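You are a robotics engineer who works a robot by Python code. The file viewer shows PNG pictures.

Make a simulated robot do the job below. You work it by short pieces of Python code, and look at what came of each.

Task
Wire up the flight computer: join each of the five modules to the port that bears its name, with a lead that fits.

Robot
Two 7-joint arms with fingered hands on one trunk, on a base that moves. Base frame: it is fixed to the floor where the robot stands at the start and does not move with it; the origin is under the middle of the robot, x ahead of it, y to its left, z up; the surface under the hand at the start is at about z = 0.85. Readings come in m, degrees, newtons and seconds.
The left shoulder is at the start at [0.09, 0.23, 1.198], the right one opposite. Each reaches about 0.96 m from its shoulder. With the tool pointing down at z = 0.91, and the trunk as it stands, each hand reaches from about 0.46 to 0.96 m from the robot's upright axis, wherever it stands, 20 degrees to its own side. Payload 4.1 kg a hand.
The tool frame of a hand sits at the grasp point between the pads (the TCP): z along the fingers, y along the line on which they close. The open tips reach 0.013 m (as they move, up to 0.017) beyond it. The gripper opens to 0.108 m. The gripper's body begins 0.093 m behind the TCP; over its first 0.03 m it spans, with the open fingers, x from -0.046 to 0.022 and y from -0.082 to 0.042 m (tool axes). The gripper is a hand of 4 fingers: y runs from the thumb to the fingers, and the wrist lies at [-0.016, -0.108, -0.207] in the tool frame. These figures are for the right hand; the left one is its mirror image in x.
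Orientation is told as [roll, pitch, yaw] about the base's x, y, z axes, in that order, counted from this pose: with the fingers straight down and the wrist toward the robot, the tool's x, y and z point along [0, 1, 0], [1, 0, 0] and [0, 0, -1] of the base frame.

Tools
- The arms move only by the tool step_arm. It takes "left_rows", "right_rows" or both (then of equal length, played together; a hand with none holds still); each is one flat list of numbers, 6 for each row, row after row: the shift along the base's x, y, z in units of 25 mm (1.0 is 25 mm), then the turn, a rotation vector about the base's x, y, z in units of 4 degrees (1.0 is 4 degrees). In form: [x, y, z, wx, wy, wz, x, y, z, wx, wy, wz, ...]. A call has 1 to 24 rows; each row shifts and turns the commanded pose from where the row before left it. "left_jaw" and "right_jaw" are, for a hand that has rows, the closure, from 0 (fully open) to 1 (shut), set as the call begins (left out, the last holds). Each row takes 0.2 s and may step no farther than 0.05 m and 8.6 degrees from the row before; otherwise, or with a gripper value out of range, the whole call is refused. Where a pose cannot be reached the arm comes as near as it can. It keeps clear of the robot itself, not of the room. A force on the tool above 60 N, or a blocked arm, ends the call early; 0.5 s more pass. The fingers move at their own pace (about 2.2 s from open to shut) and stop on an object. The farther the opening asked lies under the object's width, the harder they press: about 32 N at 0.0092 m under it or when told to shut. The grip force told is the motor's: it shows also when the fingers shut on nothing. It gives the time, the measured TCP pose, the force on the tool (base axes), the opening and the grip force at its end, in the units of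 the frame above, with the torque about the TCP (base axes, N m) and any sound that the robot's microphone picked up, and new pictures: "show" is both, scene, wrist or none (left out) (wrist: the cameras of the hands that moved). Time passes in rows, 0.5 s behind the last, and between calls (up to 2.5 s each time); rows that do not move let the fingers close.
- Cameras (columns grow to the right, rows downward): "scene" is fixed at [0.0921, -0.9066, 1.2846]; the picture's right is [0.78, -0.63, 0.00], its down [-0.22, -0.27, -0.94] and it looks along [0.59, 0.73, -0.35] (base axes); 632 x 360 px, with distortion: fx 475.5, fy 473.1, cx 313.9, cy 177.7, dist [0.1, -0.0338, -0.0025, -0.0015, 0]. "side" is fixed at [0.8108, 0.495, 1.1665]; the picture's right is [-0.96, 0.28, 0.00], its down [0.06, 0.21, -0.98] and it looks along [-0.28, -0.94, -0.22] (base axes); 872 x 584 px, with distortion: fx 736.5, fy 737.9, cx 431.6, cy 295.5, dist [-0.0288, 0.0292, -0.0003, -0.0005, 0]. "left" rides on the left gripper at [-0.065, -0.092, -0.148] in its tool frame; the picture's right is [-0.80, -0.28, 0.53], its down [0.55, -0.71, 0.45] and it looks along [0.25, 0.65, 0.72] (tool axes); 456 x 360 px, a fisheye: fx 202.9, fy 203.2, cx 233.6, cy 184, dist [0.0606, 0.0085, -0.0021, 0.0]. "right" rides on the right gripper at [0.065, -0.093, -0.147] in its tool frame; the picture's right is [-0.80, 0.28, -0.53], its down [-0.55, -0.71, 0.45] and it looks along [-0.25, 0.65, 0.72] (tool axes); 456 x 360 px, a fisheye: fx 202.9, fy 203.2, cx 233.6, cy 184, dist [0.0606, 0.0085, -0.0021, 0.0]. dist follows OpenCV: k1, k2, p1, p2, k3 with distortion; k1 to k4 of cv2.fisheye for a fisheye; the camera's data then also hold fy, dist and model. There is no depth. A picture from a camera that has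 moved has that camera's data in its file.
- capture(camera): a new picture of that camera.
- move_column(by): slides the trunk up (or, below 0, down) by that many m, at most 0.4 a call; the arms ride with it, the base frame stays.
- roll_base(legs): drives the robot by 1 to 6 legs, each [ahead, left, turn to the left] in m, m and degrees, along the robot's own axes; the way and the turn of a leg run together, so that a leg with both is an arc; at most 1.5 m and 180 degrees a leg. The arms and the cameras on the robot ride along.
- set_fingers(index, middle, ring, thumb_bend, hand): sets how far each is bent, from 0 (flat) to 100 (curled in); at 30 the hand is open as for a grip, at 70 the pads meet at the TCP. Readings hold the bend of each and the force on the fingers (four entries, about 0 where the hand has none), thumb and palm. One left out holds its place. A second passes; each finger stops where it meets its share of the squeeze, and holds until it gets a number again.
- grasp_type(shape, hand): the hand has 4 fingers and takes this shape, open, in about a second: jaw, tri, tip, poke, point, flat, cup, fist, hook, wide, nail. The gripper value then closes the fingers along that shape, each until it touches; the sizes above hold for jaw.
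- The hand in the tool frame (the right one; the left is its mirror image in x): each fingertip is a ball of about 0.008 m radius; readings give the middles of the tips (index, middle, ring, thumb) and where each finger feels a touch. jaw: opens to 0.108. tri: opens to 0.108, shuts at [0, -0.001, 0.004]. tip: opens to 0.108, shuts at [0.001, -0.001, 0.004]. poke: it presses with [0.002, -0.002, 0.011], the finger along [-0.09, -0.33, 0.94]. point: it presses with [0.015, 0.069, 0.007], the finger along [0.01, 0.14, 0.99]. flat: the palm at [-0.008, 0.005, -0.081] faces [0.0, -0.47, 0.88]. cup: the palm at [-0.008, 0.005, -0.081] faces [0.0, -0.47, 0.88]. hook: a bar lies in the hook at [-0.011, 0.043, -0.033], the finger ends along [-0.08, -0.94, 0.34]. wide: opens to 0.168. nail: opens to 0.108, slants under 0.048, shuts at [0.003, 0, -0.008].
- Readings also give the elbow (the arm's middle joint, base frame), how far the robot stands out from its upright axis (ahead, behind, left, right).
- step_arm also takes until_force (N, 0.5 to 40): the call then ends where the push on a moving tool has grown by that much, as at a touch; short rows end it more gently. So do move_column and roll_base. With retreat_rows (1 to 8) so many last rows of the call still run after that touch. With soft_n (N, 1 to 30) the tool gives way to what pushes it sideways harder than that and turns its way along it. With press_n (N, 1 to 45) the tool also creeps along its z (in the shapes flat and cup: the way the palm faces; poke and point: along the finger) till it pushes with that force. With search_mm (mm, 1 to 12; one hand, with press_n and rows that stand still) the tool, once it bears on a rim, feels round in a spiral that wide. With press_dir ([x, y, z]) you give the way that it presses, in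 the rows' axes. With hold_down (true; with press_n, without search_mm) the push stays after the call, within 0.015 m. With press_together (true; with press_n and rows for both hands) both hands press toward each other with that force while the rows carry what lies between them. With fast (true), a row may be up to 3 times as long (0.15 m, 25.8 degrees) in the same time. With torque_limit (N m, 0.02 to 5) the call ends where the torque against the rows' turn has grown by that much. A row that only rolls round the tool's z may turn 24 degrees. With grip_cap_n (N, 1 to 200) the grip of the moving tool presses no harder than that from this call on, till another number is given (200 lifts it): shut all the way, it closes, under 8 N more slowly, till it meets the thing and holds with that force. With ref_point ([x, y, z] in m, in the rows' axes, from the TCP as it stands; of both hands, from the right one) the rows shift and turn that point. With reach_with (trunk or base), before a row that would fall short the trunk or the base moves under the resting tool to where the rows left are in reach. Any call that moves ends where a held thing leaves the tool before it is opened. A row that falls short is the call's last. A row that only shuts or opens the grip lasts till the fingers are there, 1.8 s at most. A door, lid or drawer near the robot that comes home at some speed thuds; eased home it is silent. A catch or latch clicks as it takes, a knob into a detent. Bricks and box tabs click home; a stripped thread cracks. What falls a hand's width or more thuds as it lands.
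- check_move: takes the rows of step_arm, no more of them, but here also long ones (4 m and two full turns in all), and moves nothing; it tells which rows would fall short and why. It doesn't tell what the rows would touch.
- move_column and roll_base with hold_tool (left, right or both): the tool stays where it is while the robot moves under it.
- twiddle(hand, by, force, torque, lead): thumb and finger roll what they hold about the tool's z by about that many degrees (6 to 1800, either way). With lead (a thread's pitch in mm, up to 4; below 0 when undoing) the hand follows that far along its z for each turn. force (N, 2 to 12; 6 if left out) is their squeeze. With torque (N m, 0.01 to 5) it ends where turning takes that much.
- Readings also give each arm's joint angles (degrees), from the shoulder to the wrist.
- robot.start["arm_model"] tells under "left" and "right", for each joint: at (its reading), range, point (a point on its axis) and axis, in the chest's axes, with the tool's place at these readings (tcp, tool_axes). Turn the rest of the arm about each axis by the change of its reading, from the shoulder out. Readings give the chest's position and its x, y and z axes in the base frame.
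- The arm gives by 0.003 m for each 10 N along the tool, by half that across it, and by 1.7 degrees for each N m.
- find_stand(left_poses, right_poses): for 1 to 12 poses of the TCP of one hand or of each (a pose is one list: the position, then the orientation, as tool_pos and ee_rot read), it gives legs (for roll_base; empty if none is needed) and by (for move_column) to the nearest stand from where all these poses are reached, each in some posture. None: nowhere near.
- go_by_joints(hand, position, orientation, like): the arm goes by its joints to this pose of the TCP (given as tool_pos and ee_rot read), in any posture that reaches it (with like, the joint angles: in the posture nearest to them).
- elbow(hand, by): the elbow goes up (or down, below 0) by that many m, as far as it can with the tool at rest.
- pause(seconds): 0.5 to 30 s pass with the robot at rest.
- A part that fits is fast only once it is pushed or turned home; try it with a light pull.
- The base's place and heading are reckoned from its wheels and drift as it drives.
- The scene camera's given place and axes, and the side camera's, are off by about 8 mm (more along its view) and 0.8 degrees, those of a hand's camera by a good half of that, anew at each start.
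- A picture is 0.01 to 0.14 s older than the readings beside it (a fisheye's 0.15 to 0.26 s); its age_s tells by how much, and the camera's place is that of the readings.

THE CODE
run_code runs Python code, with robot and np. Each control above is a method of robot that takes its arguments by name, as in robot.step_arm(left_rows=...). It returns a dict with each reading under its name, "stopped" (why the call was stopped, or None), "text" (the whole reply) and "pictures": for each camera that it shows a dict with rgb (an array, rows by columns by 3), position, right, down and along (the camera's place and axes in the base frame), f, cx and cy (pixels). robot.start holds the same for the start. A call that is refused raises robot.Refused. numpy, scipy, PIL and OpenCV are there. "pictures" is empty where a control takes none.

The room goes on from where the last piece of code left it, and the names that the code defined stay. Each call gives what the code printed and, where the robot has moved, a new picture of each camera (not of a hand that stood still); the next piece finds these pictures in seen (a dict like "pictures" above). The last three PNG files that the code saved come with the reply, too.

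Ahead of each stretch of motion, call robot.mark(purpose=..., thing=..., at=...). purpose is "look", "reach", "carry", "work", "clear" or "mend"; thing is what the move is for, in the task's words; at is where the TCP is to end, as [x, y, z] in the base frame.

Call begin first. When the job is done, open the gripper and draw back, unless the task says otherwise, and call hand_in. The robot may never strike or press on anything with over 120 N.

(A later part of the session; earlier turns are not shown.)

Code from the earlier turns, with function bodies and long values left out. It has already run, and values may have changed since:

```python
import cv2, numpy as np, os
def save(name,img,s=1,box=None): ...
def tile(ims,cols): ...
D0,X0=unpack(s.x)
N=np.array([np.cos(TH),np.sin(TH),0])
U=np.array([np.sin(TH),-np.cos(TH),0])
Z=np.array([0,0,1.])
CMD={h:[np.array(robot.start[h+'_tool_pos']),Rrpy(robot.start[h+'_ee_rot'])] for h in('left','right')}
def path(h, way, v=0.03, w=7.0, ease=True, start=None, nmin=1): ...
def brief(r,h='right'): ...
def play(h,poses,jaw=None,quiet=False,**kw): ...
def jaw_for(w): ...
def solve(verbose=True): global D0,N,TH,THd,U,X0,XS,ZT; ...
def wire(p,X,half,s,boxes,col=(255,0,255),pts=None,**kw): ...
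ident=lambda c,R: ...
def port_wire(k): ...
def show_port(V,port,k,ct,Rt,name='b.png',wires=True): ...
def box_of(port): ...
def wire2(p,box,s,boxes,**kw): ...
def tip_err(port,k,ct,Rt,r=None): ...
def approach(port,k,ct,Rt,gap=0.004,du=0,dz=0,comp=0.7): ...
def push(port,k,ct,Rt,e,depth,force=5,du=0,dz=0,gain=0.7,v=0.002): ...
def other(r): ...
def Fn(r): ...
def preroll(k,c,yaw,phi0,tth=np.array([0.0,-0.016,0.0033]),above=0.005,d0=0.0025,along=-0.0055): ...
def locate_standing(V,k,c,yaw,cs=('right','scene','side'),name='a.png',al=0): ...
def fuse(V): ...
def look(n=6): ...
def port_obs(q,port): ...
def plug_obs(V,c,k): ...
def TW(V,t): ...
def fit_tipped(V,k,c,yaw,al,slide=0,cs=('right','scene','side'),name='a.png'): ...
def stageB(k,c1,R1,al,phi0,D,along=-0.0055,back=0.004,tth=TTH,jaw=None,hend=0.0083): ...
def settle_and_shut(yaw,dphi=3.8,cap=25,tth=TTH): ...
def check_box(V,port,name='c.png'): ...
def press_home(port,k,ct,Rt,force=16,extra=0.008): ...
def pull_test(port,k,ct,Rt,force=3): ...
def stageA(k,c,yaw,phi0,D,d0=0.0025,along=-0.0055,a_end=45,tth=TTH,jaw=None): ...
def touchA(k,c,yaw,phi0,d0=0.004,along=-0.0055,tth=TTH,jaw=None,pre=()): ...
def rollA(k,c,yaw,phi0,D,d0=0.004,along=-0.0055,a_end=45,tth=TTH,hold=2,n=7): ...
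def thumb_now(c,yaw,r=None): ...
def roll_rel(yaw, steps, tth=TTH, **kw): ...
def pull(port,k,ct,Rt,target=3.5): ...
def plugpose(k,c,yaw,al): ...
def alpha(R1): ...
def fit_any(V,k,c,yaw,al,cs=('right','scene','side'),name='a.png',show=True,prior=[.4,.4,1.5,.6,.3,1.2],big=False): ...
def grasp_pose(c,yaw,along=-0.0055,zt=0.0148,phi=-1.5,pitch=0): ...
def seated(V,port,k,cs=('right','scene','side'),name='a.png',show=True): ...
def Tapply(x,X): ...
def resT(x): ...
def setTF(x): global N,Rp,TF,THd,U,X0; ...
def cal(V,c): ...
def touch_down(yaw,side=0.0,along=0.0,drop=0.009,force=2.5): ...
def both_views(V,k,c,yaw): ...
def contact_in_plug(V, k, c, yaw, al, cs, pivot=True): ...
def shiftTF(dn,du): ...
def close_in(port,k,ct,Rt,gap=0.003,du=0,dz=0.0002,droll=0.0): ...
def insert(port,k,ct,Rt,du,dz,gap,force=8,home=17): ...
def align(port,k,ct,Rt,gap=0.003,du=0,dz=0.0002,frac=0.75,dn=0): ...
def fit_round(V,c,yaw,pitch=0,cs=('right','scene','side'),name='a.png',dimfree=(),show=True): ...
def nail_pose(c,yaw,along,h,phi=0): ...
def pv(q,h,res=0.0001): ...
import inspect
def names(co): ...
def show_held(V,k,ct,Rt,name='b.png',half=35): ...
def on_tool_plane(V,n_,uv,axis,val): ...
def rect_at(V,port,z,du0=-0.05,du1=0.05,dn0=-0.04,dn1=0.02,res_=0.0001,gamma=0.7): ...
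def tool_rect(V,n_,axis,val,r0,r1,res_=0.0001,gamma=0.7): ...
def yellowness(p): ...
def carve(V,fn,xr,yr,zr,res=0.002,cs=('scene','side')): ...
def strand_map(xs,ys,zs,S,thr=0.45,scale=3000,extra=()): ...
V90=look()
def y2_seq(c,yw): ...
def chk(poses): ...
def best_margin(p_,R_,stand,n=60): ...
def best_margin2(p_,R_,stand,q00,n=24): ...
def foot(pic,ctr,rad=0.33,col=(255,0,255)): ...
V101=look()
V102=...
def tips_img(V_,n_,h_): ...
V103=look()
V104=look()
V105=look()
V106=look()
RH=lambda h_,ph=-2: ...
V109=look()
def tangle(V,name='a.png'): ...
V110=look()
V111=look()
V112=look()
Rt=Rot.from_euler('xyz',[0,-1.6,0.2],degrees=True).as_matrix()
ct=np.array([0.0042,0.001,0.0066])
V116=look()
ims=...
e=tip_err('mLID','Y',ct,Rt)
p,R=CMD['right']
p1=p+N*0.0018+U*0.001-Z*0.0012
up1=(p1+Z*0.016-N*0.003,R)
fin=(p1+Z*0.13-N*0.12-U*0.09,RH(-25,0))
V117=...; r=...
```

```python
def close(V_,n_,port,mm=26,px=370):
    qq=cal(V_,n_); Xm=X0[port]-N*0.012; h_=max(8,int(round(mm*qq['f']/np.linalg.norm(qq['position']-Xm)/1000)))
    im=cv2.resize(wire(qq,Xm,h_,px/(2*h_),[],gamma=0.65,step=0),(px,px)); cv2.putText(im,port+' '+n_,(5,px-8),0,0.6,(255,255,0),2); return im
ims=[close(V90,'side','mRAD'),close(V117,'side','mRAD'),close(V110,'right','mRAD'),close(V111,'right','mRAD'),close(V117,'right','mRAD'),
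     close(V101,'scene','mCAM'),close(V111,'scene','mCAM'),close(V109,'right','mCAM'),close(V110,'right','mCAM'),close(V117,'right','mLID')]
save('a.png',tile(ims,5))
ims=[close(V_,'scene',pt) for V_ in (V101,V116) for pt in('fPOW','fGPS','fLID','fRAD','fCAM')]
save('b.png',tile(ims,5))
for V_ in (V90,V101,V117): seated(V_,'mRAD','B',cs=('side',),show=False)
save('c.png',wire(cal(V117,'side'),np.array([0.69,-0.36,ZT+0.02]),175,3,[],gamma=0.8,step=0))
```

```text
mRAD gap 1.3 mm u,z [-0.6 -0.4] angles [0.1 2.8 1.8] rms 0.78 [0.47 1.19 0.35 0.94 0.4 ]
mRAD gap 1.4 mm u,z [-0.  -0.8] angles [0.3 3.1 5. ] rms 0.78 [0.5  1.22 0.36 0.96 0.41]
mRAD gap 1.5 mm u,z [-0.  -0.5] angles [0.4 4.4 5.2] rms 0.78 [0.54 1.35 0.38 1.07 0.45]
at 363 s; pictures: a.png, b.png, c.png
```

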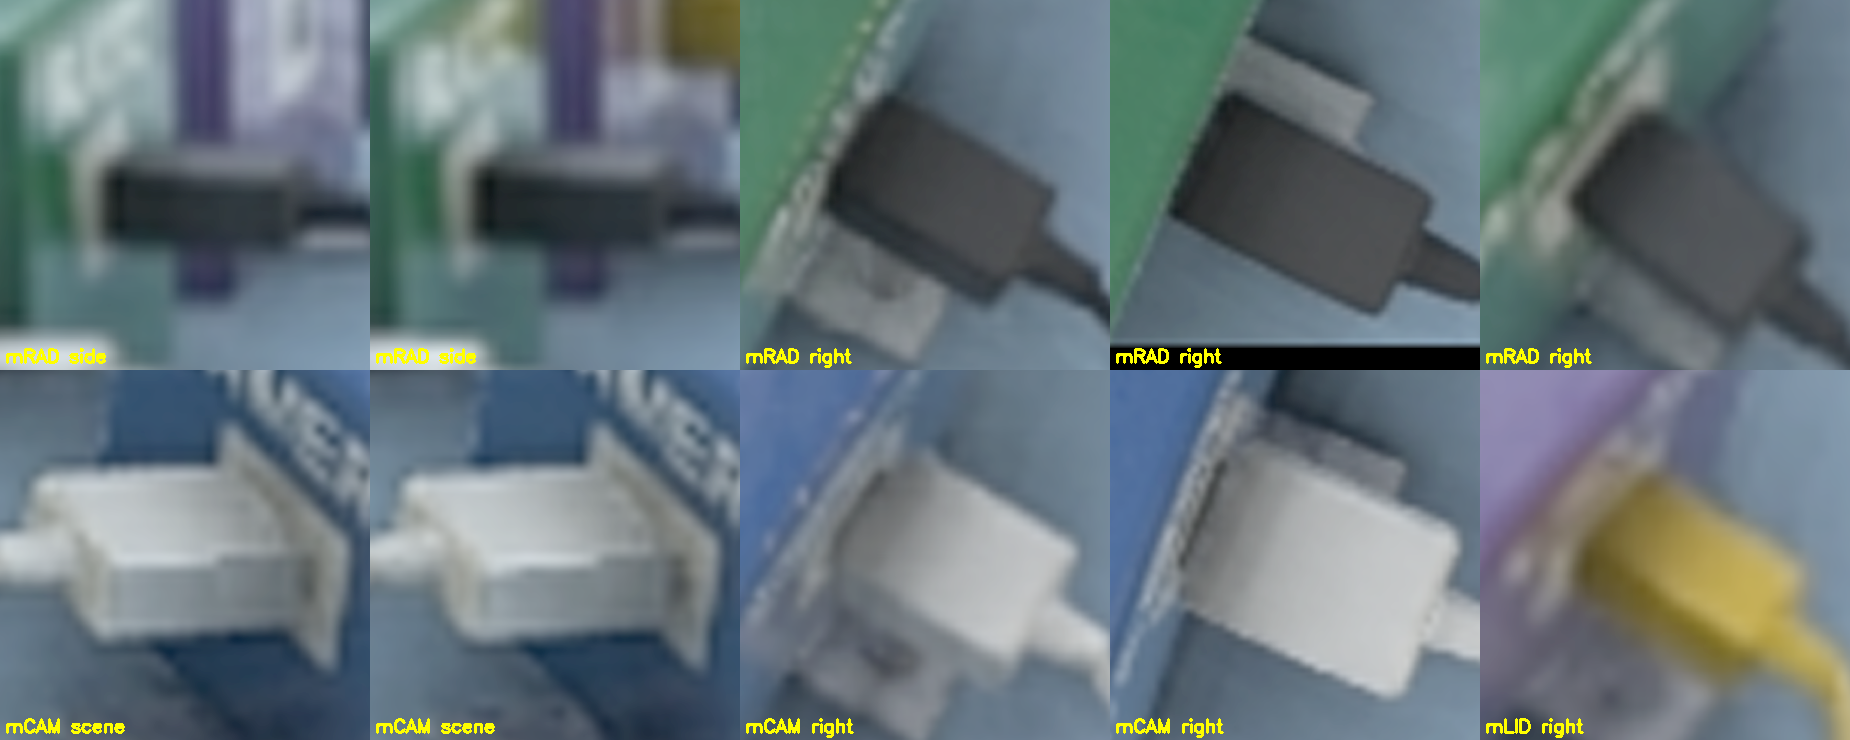

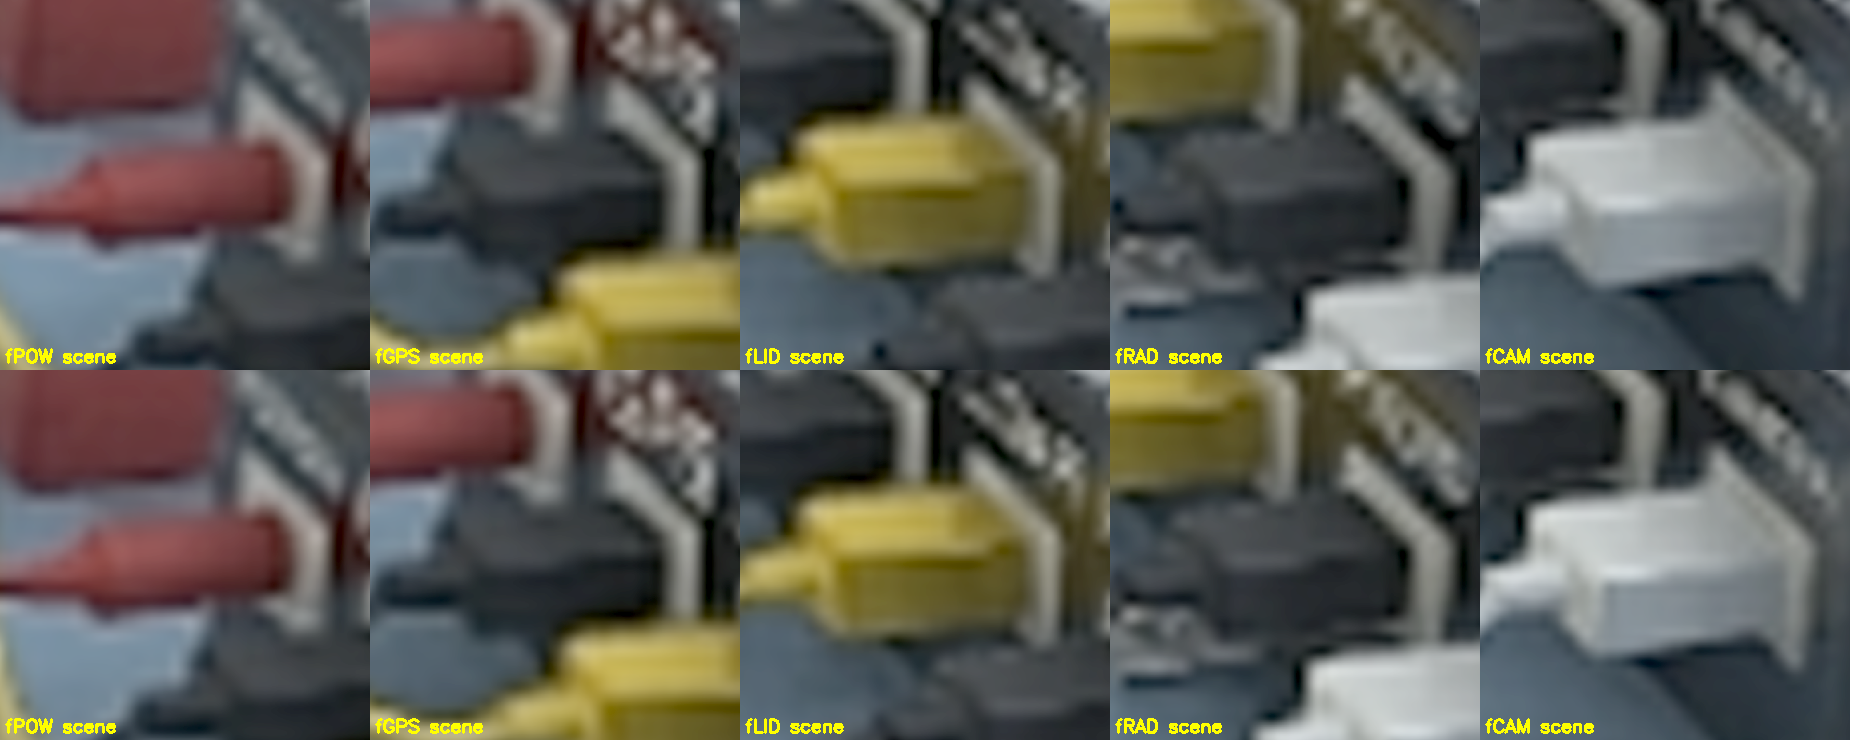

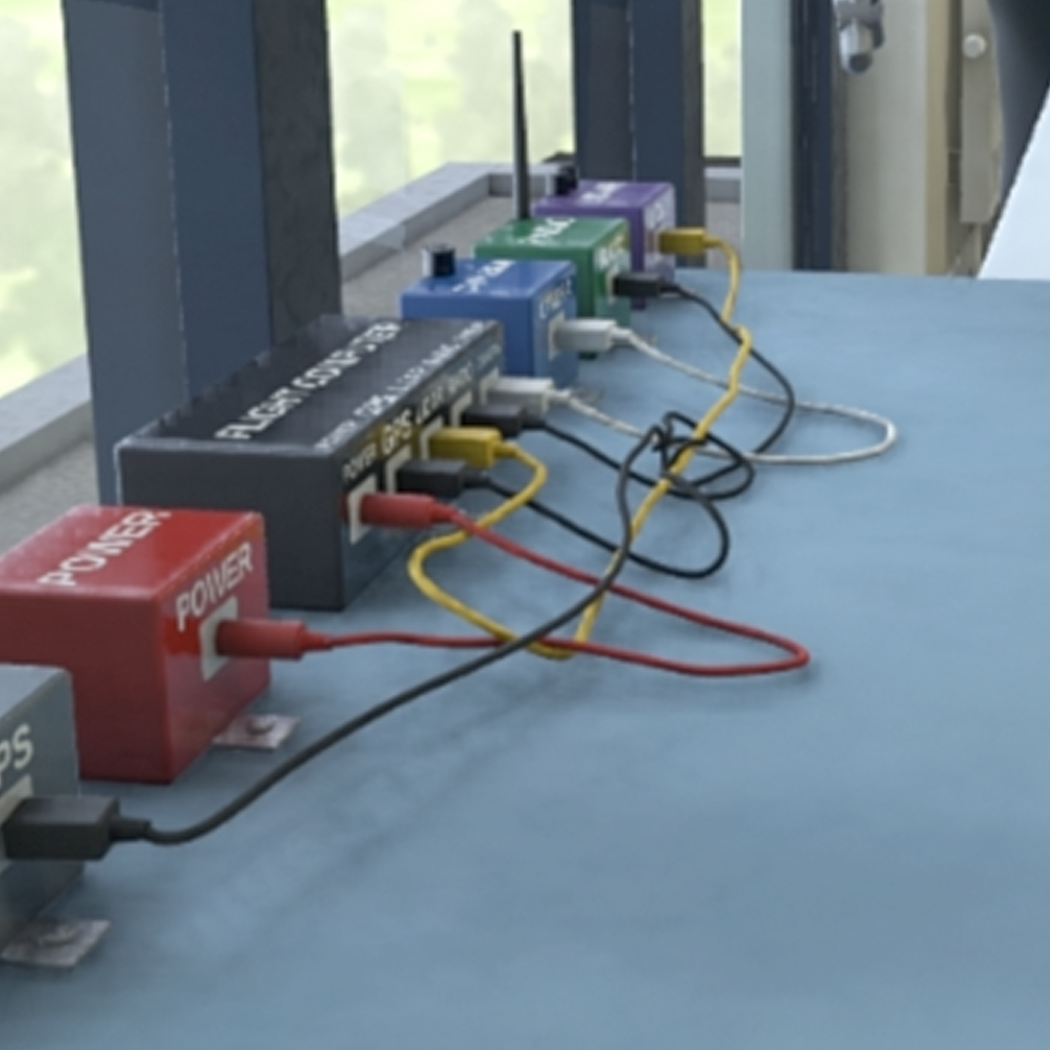

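```python
Xc=np.array([0.565,-0.335,ZT+0.012]); ims=[]
for V_,n_,hh_ in ((V102,'scene',65),(V104,'side',65),(V103,'right',75),(V104,'right',75),(V105,'right',75),(V106,'right',75)):
    qq=cal(V_,n_); pxmm=qq['f']/np.linalg.norm(qq['position']-Xc)/1000; h_=int(round(hh_*pxmm)); s_=600/(2*h_)
    ims.append(cv2.resize(wire(qq,Xc,h_,s_,[],gamma=0.6,step=0),(600,600)))
save('a.png',tile(ims,3))
Xc=np.array([0.62,-0.42,ZT+0.025]); ims=[]
for V_ in (V110,V111,V116):
    for n_ in ('scene','side'):
        qq=cal(V_,n_); pxmm=qq['f']/np.linalg.norm(qq['position']-Xc)/1000; h_=int(round(70*pxmm)); s_=600/(2*h_)
        ims.append(cv2.resize(wire(qq,Xc,h_,s_,[],gamma=0.55,step=0),(600,600)))
save('b.png',tile(ims[0::2]+ims[1::2],3))
```

```text
at 363 s; pictures: a.png, b.png
```

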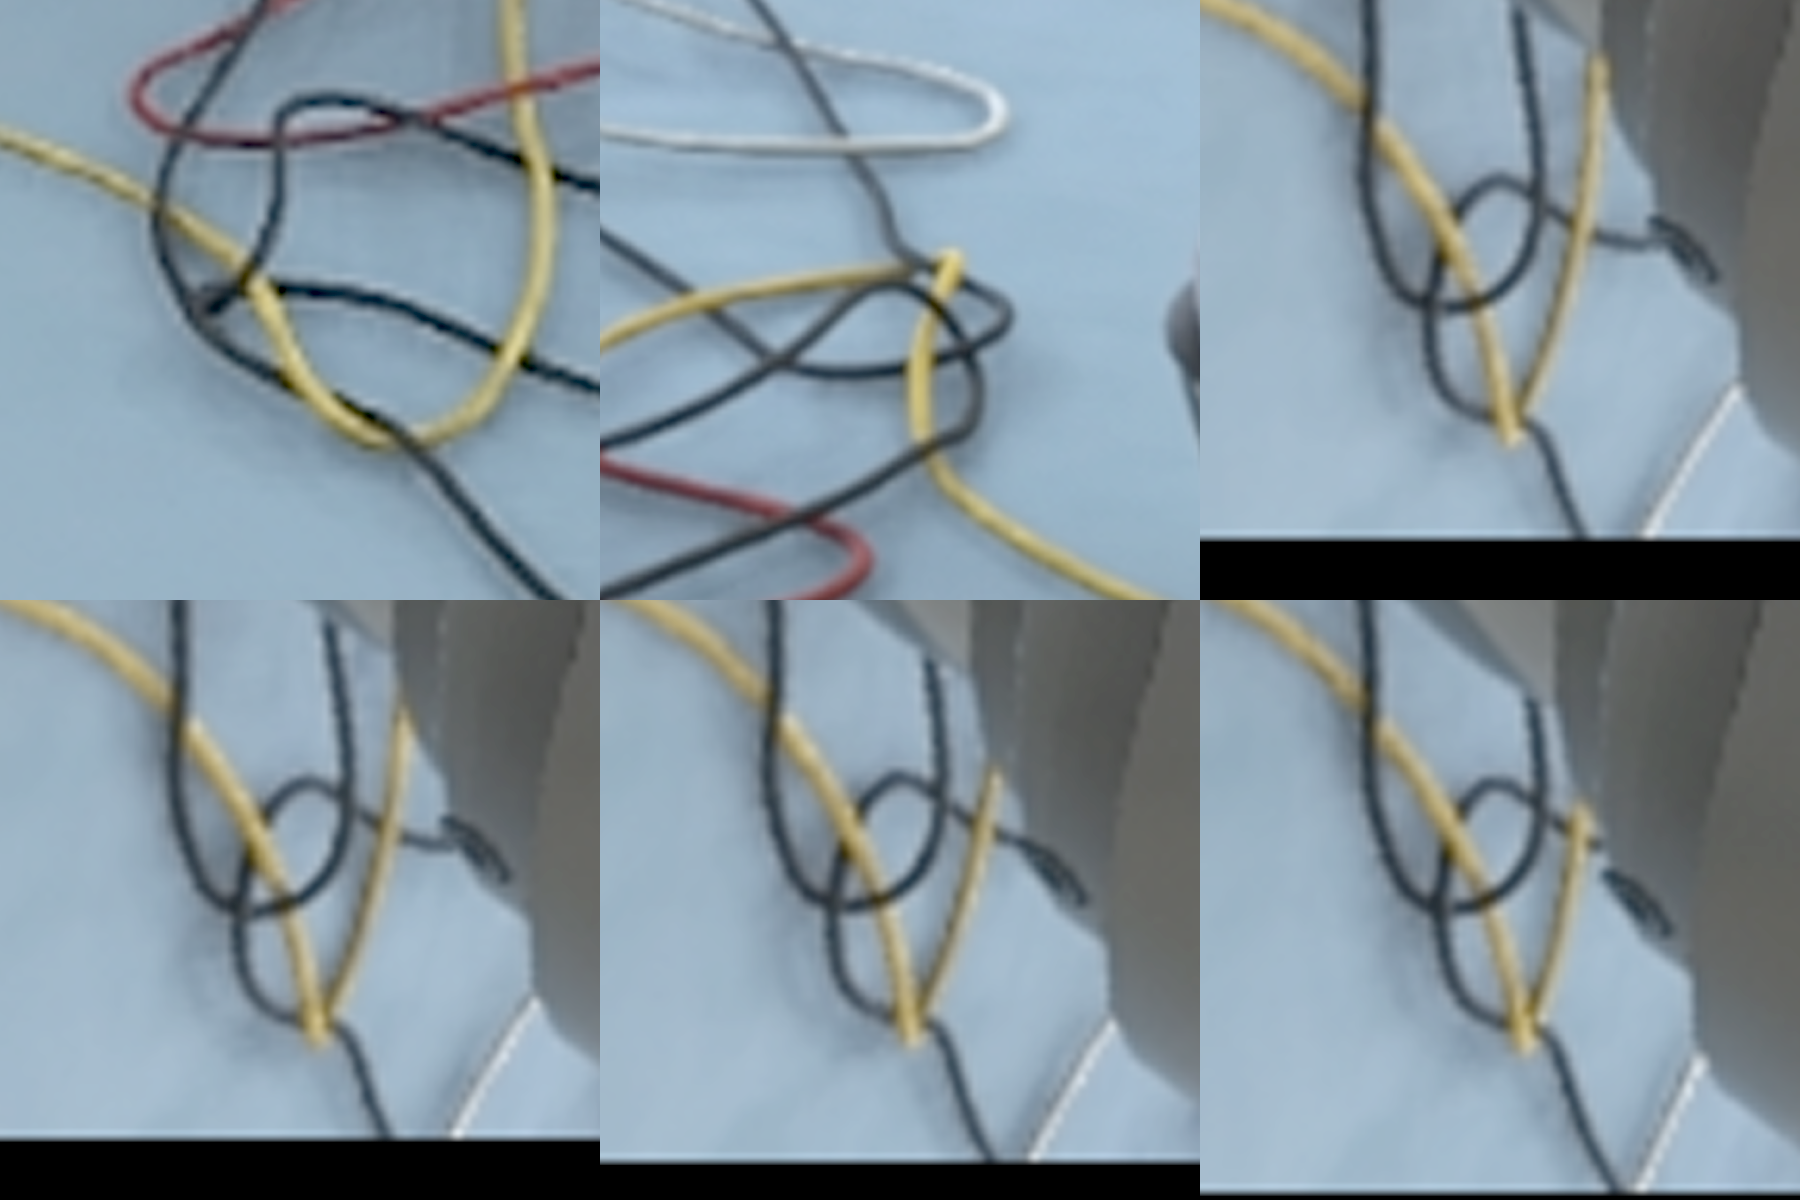

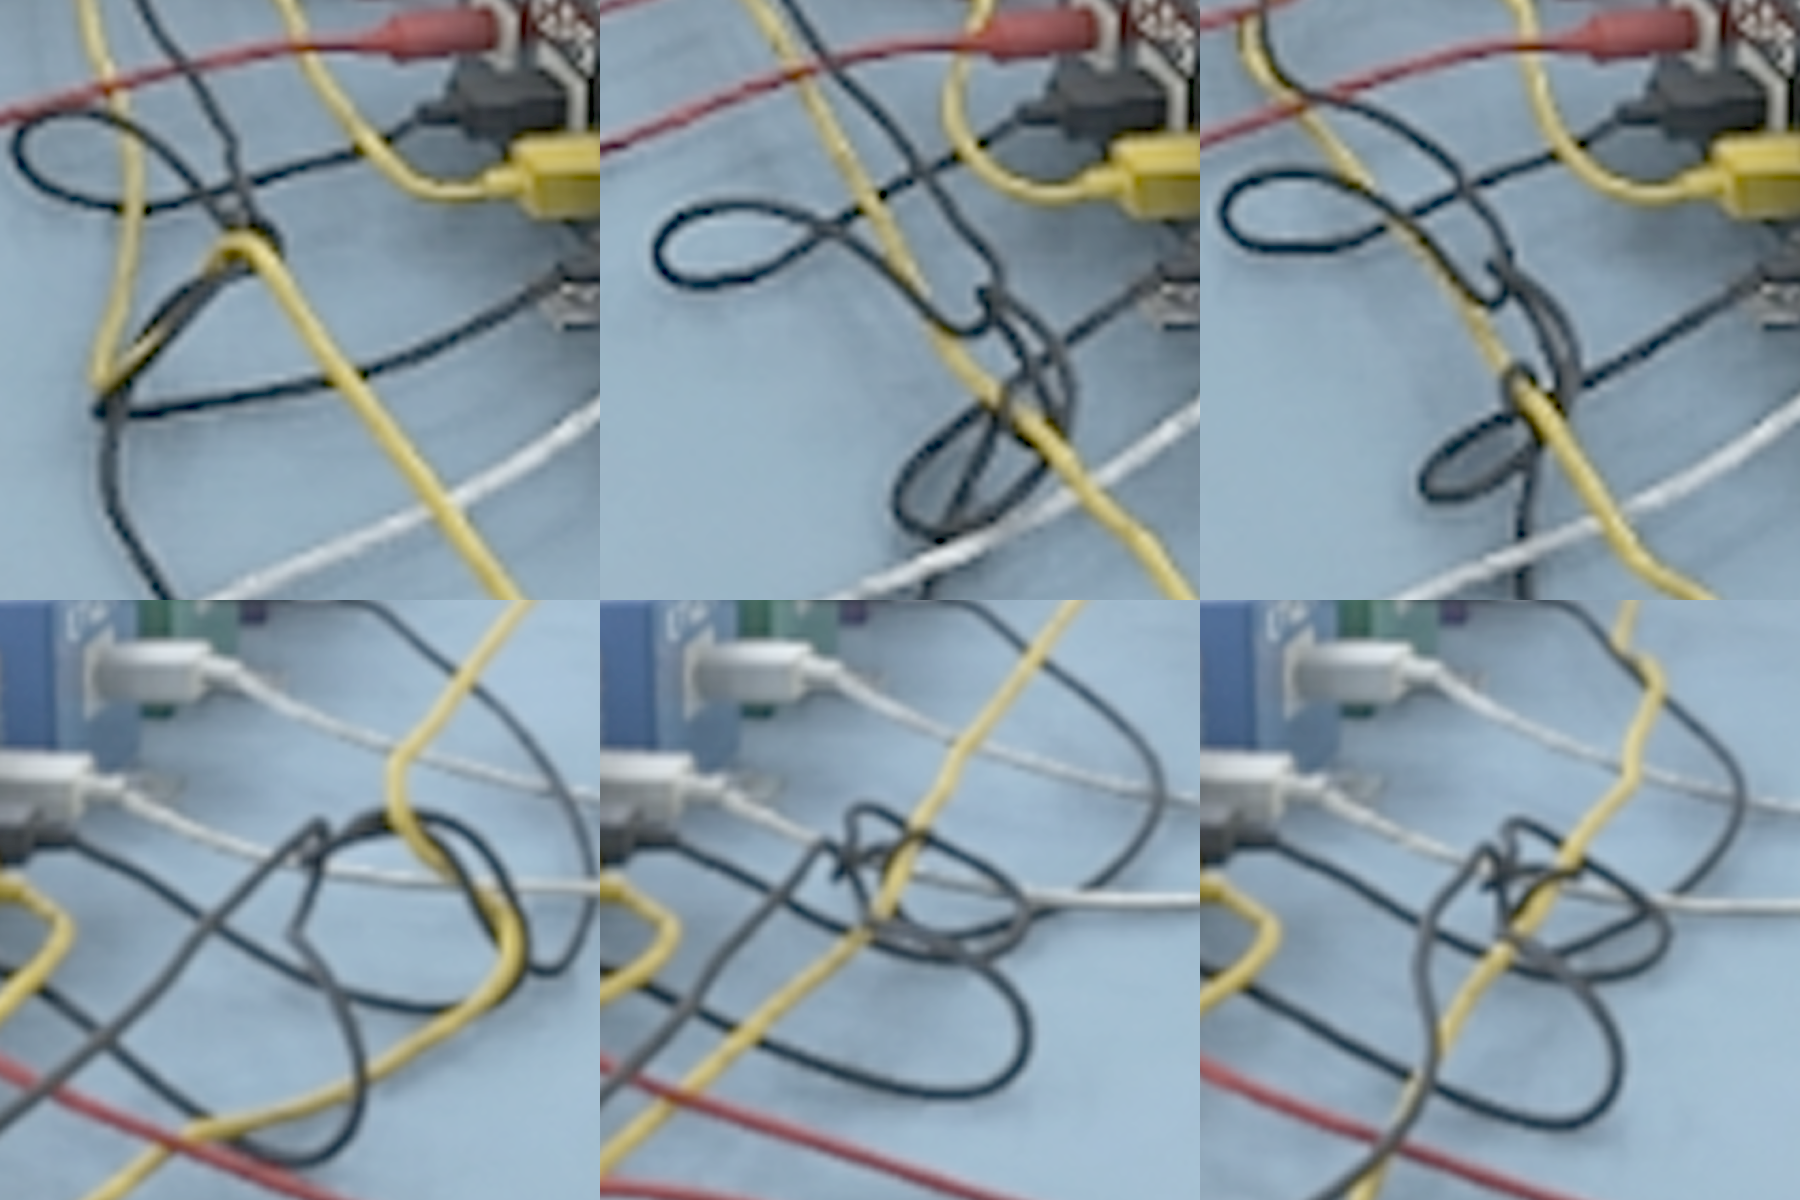

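Request:
hand_in()

```text
Handed in.
```

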